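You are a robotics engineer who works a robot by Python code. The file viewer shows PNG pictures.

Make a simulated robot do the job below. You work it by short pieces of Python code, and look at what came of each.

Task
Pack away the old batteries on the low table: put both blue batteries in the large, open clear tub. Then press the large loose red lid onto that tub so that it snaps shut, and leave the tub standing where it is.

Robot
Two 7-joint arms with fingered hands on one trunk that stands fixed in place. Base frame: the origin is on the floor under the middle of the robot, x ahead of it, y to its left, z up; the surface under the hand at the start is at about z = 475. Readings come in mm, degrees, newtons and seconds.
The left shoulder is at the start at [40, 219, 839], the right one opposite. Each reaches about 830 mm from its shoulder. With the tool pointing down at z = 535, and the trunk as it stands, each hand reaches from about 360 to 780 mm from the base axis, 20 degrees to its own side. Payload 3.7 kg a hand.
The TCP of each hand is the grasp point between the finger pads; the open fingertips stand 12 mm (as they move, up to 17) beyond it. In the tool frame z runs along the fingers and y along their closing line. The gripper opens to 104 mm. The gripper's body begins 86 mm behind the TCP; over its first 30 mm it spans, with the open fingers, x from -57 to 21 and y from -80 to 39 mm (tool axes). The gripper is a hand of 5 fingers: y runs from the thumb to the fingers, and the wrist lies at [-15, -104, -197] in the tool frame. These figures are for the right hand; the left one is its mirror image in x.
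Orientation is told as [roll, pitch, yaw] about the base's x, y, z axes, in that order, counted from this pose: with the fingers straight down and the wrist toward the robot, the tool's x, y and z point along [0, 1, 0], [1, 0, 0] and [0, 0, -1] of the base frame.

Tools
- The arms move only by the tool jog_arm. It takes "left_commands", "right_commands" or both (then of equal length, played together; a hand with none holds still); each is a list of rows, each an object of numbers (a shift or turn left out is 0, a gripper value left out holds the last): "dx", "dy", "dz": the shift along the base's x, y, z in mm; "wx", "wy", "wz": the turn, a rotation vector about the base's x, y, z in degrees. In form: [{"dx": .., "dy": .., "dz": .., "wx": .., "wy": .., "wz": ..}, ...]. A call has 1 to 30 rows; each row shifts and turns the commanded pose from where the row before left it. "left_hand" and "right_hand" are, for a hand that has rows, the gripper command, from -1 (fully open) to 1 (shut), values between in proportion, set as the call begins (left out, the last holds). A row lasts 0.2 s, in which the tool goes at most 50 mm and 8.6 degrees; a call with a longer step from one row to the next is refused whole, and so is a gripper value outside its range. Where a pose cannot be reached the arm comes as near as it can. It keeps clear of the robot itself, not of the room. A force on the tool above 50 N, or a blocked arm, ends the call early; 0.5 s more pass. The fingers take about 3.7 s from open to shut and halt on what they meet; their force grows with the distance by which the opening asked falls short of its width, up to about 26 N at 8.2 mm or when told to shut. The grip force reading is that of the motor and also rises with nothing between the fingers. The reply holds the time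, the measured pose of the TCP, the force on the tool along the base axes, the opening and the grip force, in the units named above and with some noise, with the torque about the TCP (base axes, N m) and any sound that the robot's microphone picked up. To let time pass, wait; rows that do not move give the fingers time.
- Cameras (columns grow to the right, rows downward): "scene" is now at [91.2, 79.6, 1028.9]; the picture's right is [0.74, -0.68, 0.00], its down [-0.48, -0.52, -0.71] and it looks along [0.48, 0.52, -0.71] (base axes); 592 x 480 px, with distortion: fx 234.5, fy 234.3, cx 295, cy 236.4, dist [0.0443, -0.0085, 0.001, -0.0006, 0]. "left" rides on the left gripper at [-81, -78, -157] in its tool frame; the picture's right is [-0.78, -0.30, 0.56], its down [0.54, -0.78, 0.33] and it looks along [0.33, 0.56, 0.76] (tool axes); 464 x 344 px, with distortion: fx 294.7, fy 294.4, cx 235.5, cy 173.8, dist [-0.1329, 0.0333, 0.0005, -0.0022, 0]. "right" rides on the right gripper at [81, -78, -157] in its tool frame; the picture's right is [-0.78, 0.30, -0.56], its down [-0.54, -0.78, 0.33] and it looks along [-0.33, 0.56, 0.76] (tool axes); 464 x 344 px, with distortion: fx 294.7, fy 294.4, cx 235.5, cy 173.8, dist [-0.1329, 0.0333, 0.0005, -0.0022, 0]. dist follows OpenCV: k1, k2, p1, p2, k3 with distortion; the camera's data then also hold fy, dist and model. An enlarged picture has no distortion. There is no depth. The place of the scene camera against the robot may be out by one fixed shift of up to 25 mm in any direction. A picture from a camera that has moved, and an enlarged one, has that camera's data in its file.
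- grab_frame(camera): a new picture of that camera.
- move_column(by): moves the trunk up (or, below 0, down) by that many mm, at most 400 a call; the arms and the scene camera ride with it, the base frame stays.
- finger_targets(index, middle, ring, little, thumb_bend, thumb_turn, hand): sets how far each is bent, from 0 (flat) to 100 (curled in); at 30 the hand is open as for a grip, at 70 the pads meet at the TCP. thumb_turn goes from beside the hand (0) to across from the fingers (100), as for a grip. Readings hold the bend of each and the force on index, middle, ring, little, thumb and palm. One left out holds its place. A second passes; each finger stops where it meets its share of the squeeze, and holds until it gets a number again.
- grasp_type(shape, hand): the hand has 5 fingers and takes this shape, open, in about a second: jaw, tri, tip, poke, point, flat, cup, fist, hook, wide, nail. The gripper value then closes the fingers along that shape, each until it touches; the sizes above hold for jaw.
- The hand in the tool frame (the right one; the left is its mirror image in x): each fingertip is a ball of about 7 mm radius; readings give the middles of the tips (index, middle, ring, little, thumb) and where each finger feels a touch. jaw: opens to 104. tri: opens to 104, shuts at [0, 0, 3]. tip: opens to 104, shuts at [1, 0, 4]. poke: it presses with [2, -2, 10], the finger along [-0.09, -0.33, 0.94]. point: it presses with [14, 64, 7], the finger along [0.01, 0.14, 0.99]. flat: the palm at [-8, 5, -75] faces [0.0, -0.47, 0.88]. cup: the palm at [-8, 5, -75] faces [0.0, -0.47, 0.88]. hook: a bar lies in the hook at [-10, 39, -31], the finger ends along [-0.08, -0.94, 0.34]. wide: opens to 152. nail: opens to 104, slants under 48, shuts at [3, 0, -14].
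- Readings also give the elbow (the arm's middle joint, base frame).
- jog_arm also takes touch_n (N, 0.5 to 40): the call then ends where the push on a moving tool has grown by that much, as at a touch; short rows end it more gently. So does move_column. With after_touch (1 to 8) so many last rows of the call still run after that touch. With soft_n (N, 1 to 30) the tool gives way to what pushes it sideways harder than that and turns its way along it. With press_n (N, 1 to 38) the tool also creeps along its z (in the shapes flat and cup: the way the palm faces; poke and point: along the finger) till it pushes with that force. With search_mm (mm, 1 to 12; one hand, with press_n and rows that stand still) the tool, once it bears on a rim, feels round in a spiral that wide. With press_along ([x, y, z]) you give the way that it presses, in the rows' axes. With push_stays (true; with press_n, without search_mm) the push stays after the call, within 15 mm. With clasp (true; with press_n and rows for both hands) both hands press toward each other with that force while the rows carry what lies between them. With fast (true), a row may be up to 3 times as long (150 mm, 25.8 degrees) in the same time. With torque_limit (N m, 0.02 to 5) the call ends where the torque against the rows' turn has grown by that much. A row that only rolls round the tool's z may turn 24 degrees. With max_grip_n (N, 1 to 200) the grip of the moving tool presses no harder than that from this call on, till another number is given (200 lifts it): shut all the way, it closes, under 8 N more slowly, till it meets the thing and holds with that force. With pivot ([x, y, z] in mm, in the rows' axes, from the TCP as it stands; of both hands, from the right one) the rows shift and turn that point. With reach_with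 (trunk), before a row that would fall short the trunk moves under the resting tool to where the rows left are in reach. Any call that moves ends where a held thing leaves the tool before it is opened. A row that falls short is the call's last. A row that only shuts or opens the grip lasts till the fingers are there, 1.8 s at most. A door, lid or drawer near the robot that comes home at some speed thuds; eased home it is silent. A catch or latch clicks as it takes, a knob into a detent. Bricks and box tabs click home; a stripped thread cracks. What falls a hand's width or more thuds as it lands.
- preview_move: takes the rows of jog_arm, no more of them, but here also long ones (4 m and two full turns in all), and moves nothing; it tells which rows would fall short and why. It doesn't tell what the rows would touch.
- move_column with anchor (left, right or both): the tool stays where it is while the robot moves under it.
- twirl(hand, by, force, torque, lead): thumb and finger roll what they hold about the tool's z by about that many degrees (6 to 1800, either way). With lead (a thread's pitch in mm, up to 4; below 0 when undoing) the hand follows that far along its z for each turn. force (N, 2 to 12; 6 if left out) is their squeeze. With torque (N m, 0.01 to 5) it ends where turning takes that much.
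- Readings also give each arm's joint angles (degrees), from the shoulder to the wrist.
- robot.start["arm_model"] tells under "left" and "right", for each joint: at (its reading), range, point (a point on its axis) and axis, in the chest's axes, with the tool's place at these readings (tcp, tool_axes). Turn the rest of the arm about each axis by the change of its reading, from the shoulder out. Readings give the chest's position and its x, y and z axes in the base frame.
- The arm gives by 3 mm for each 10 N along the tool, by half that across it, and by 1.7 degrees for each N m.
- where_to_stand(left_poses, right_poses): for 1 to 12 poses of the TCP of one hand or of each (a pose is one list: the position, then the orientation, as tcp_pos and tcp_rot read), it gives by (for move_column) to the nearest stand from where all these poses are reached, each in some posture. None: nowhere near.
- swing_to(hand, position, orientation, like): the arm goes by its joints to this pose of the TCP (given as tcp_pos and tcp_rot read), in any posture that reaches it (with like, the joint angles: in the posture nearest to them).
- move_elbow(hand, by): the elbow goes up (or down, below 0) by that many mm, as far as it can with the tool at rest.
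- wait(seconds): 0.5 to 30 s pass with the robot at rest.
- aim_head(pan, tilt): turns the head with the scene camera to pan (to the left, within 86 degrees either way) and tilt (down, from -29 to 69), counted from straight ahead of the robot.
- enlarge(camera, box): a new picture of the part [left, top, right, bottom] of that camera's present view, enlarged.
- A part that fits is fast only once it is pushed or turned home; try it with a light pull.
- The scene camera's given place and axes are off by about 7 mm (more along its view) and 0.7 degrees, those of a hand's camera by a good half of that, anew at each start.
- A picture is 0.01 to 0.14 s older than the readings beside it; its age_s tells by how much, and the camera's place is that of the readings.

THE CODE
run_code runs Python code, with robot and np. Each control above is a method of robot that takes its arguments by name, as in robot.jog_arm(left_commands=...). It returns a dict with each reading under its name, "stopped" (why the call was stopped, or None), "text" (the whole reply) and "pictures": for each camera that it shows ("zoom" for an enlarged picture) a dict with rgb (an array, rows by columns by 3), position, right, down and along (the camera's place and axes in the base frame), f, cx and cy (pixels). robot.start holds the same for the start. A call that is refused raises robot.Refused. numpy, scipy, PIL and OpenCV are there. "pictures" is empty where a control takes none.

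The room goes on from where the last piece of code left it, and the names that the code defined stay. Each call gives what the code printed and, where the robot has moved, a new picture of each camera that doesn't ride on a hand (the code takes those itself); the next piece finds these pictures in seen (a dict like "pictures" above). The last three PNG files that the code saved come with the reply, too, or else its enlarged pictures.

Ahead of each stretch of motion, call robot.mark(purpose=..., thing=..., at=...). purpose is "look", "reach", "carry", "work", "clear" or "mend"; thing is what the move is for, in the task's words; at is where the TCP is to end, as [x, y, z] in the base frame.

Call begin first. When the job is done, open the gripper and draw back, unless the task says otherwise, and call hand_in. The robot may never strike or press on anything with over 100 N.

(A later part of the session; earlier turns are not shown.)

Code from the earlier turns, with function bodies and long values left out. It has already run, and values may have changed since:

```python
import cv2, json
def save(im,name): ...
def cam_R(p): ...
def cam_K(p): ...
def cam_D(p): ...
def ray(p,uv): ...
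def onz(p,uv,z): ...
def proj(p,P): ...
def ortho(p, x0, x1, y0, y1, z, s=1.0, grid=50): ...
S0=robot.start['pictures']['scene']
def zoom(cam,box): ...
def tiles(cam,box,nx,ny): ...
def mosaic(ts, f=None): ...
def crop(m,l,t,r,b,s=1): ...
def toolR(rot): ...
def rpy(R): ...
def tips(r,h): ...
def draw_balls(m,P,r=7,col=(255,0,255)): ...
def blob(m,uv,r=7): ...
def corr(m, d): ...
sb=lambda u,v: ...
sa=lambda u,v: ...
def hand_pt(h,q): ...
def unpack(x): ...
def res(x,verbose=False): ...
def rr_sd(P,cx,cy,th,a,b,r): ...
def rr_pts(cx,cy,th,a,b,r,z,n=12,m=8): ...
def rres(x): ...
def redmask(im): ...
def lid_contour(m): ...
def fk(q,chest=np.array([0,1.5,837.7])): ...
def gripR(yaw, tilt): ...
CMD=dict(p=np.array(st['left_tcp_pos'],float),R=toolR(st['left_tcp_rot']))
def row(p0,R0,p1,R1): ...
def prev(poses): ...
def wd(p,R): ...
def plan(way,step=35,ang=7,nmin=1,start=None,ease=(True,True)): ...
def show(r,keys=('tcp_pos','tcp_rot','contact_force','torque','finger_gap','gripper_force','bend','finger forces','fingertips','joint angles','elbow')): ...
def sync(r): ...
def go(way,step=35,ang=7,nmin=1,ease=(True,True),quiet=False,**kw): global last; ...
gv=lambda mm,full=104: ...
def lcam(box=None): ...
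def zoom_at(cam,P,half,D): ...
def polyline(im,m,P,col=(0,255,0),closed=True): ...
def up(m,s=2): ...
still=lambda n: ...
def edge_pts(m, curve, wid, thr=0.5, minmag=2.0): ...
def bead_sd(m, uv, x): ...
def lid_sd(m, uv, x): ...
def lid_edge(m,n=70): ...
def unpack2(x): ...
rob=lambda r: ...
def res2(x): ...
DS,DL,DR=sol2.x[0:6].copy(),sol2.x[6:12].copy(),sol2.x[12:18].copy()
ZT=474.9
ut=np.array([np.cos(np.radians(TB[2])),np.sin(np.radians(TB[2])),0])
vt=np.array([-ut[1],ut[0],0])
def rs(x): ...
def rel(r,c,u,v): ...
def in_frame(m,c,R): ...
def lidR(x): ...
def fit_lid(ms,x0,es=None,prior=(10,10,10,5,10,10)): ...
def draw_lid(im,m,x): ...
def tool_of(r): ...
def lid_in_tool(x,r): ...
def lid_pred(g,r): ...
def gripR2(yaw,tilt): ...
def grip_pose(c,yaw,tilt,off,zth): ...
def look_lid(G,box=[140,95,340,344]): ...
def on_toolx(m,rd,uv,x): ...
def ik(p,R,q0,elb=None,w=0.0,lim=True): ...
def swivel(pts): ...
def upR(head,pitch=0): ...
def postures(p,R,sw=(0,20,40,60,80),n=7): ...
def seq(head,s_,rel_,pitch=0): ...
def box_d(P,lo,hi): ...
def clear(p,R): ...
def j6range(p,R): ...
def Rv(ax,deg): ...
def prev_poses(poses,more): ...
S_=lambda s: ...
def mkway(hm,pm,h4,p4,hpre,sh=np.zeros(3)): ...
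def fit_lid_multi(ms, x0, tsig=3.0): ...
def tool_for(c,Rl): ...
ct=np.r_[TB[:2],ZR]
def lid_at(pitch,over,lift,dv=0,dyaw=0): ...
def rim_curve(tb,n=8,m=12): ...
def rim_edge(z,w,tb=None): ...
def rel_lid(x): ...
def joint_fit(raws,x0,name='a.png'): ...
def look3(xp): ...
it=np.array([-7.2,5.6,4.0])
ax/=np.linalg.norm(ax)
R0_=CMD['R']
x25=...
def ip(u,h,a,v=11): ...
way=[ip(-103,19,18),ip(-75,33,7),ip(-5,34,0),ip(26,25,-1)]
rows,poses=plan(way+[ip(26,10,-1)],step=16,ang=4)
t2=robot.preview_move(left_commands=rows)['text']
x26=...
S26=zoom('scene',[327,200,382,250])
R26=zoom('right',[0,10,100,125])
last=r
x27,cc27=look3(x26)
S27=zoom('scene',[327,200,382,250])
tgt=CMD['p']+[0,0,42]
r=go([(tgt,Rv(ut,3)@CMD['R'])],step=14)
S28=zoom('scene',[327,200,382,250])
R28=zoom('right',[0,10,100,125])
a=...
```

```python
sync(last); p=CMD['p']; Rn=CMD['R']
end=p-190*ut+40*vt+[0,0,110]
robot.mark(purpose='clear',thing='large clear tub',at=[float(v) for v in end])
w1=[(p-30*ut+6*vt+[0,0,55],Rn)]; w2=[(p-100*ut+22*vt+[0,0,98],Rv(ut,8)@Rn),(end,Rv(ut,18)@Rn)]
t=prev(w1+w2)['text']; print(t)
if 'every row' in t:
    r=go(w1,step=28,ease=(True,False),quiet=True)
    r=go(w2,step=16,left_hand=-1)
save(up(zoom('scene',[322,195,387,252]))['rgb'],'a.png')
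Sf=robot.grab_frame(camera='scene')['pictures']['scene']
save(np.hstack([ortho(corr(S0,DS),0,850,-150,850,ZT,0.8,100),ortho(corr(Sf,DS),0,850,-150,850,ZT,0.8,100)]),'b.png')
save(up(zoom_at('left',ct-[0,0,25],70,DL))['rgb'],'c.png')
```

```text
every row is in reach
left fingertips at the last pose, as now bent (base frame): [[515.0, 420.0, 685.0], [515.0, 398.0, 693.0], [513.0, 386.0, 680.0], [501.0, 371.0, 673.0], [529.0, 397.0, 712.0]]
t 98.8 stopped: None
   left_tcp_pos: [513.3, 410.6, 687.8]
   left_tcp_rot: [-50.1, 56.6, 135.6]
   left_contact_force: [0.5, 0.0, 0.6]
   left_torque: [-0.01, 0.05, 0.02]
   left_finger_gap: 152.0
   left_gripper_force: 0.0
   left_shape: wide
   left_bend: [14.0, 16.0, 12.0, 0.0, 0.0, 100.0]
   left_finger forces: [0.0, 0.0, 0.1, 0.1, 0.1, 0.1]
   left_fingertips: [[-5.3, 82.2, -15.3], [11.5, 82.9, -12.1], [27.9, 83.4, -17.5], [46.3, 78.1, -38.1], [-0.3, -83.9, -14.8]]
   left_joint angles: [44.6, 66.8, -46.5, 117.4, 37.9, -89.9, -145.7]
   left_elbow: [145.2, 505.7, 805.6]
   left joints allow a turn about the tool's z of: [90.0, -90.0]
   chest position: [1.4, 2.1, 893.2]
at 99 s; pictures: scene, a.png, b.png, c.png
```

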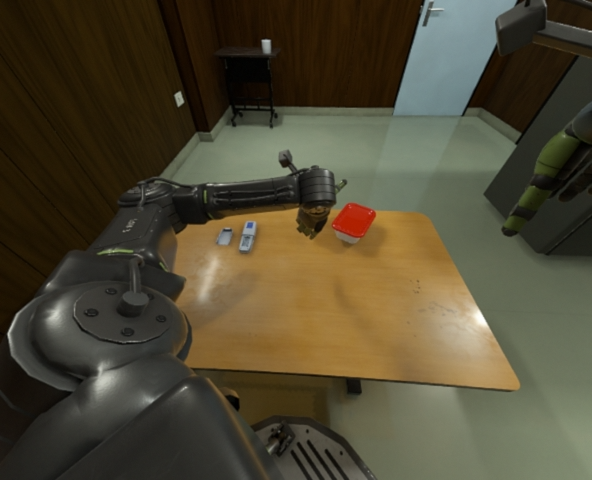

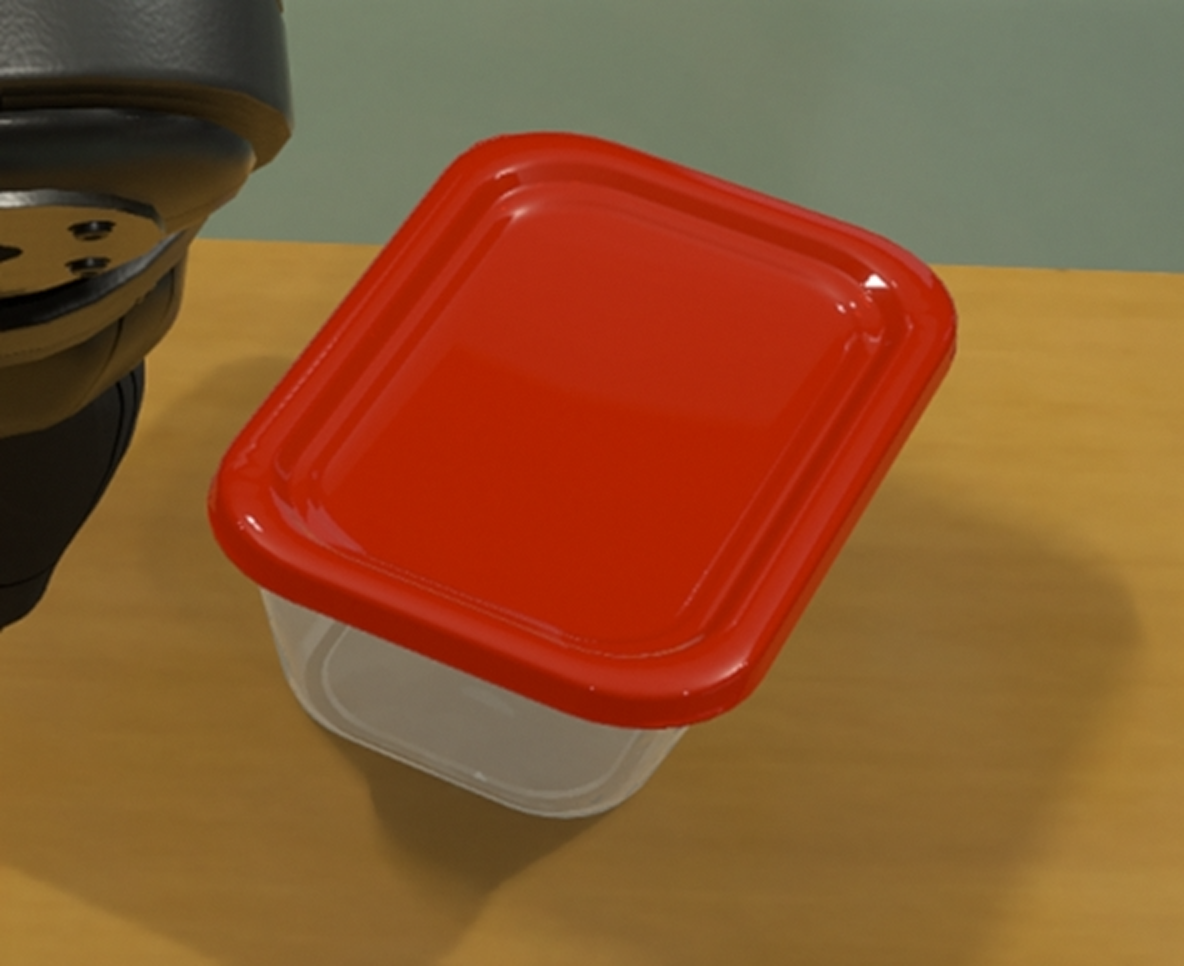

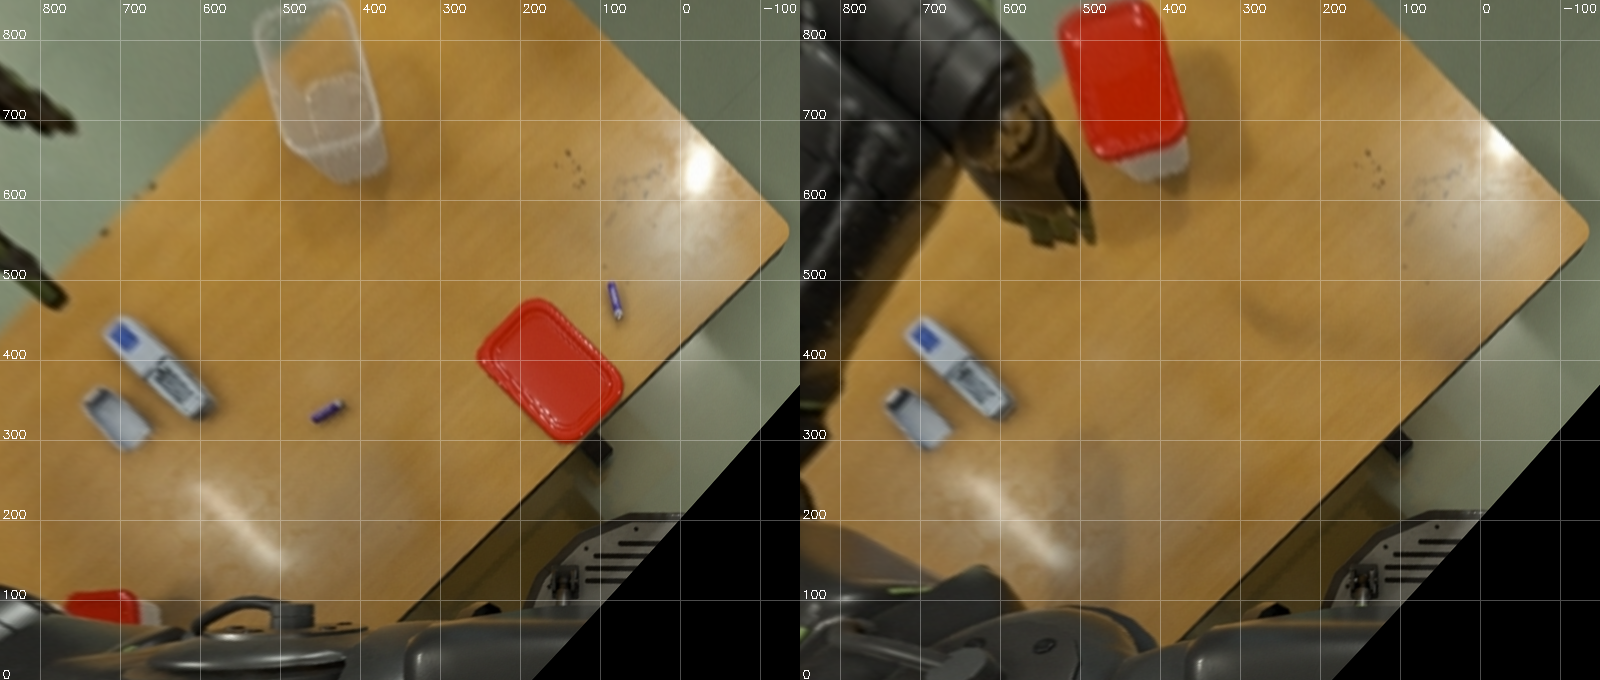

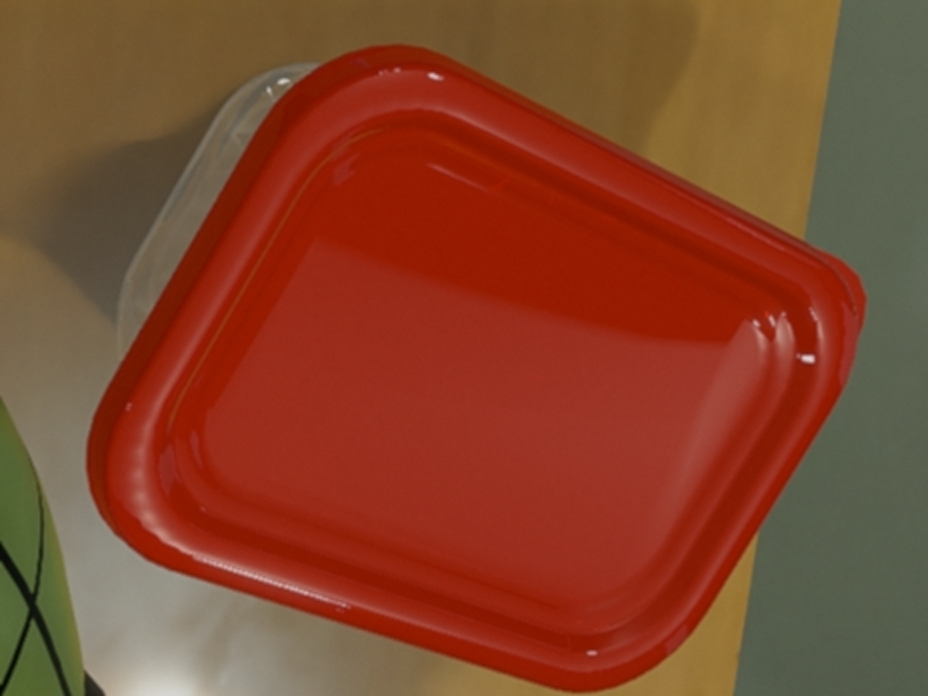

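Request:
hand_in()

```text
Handed in.
```

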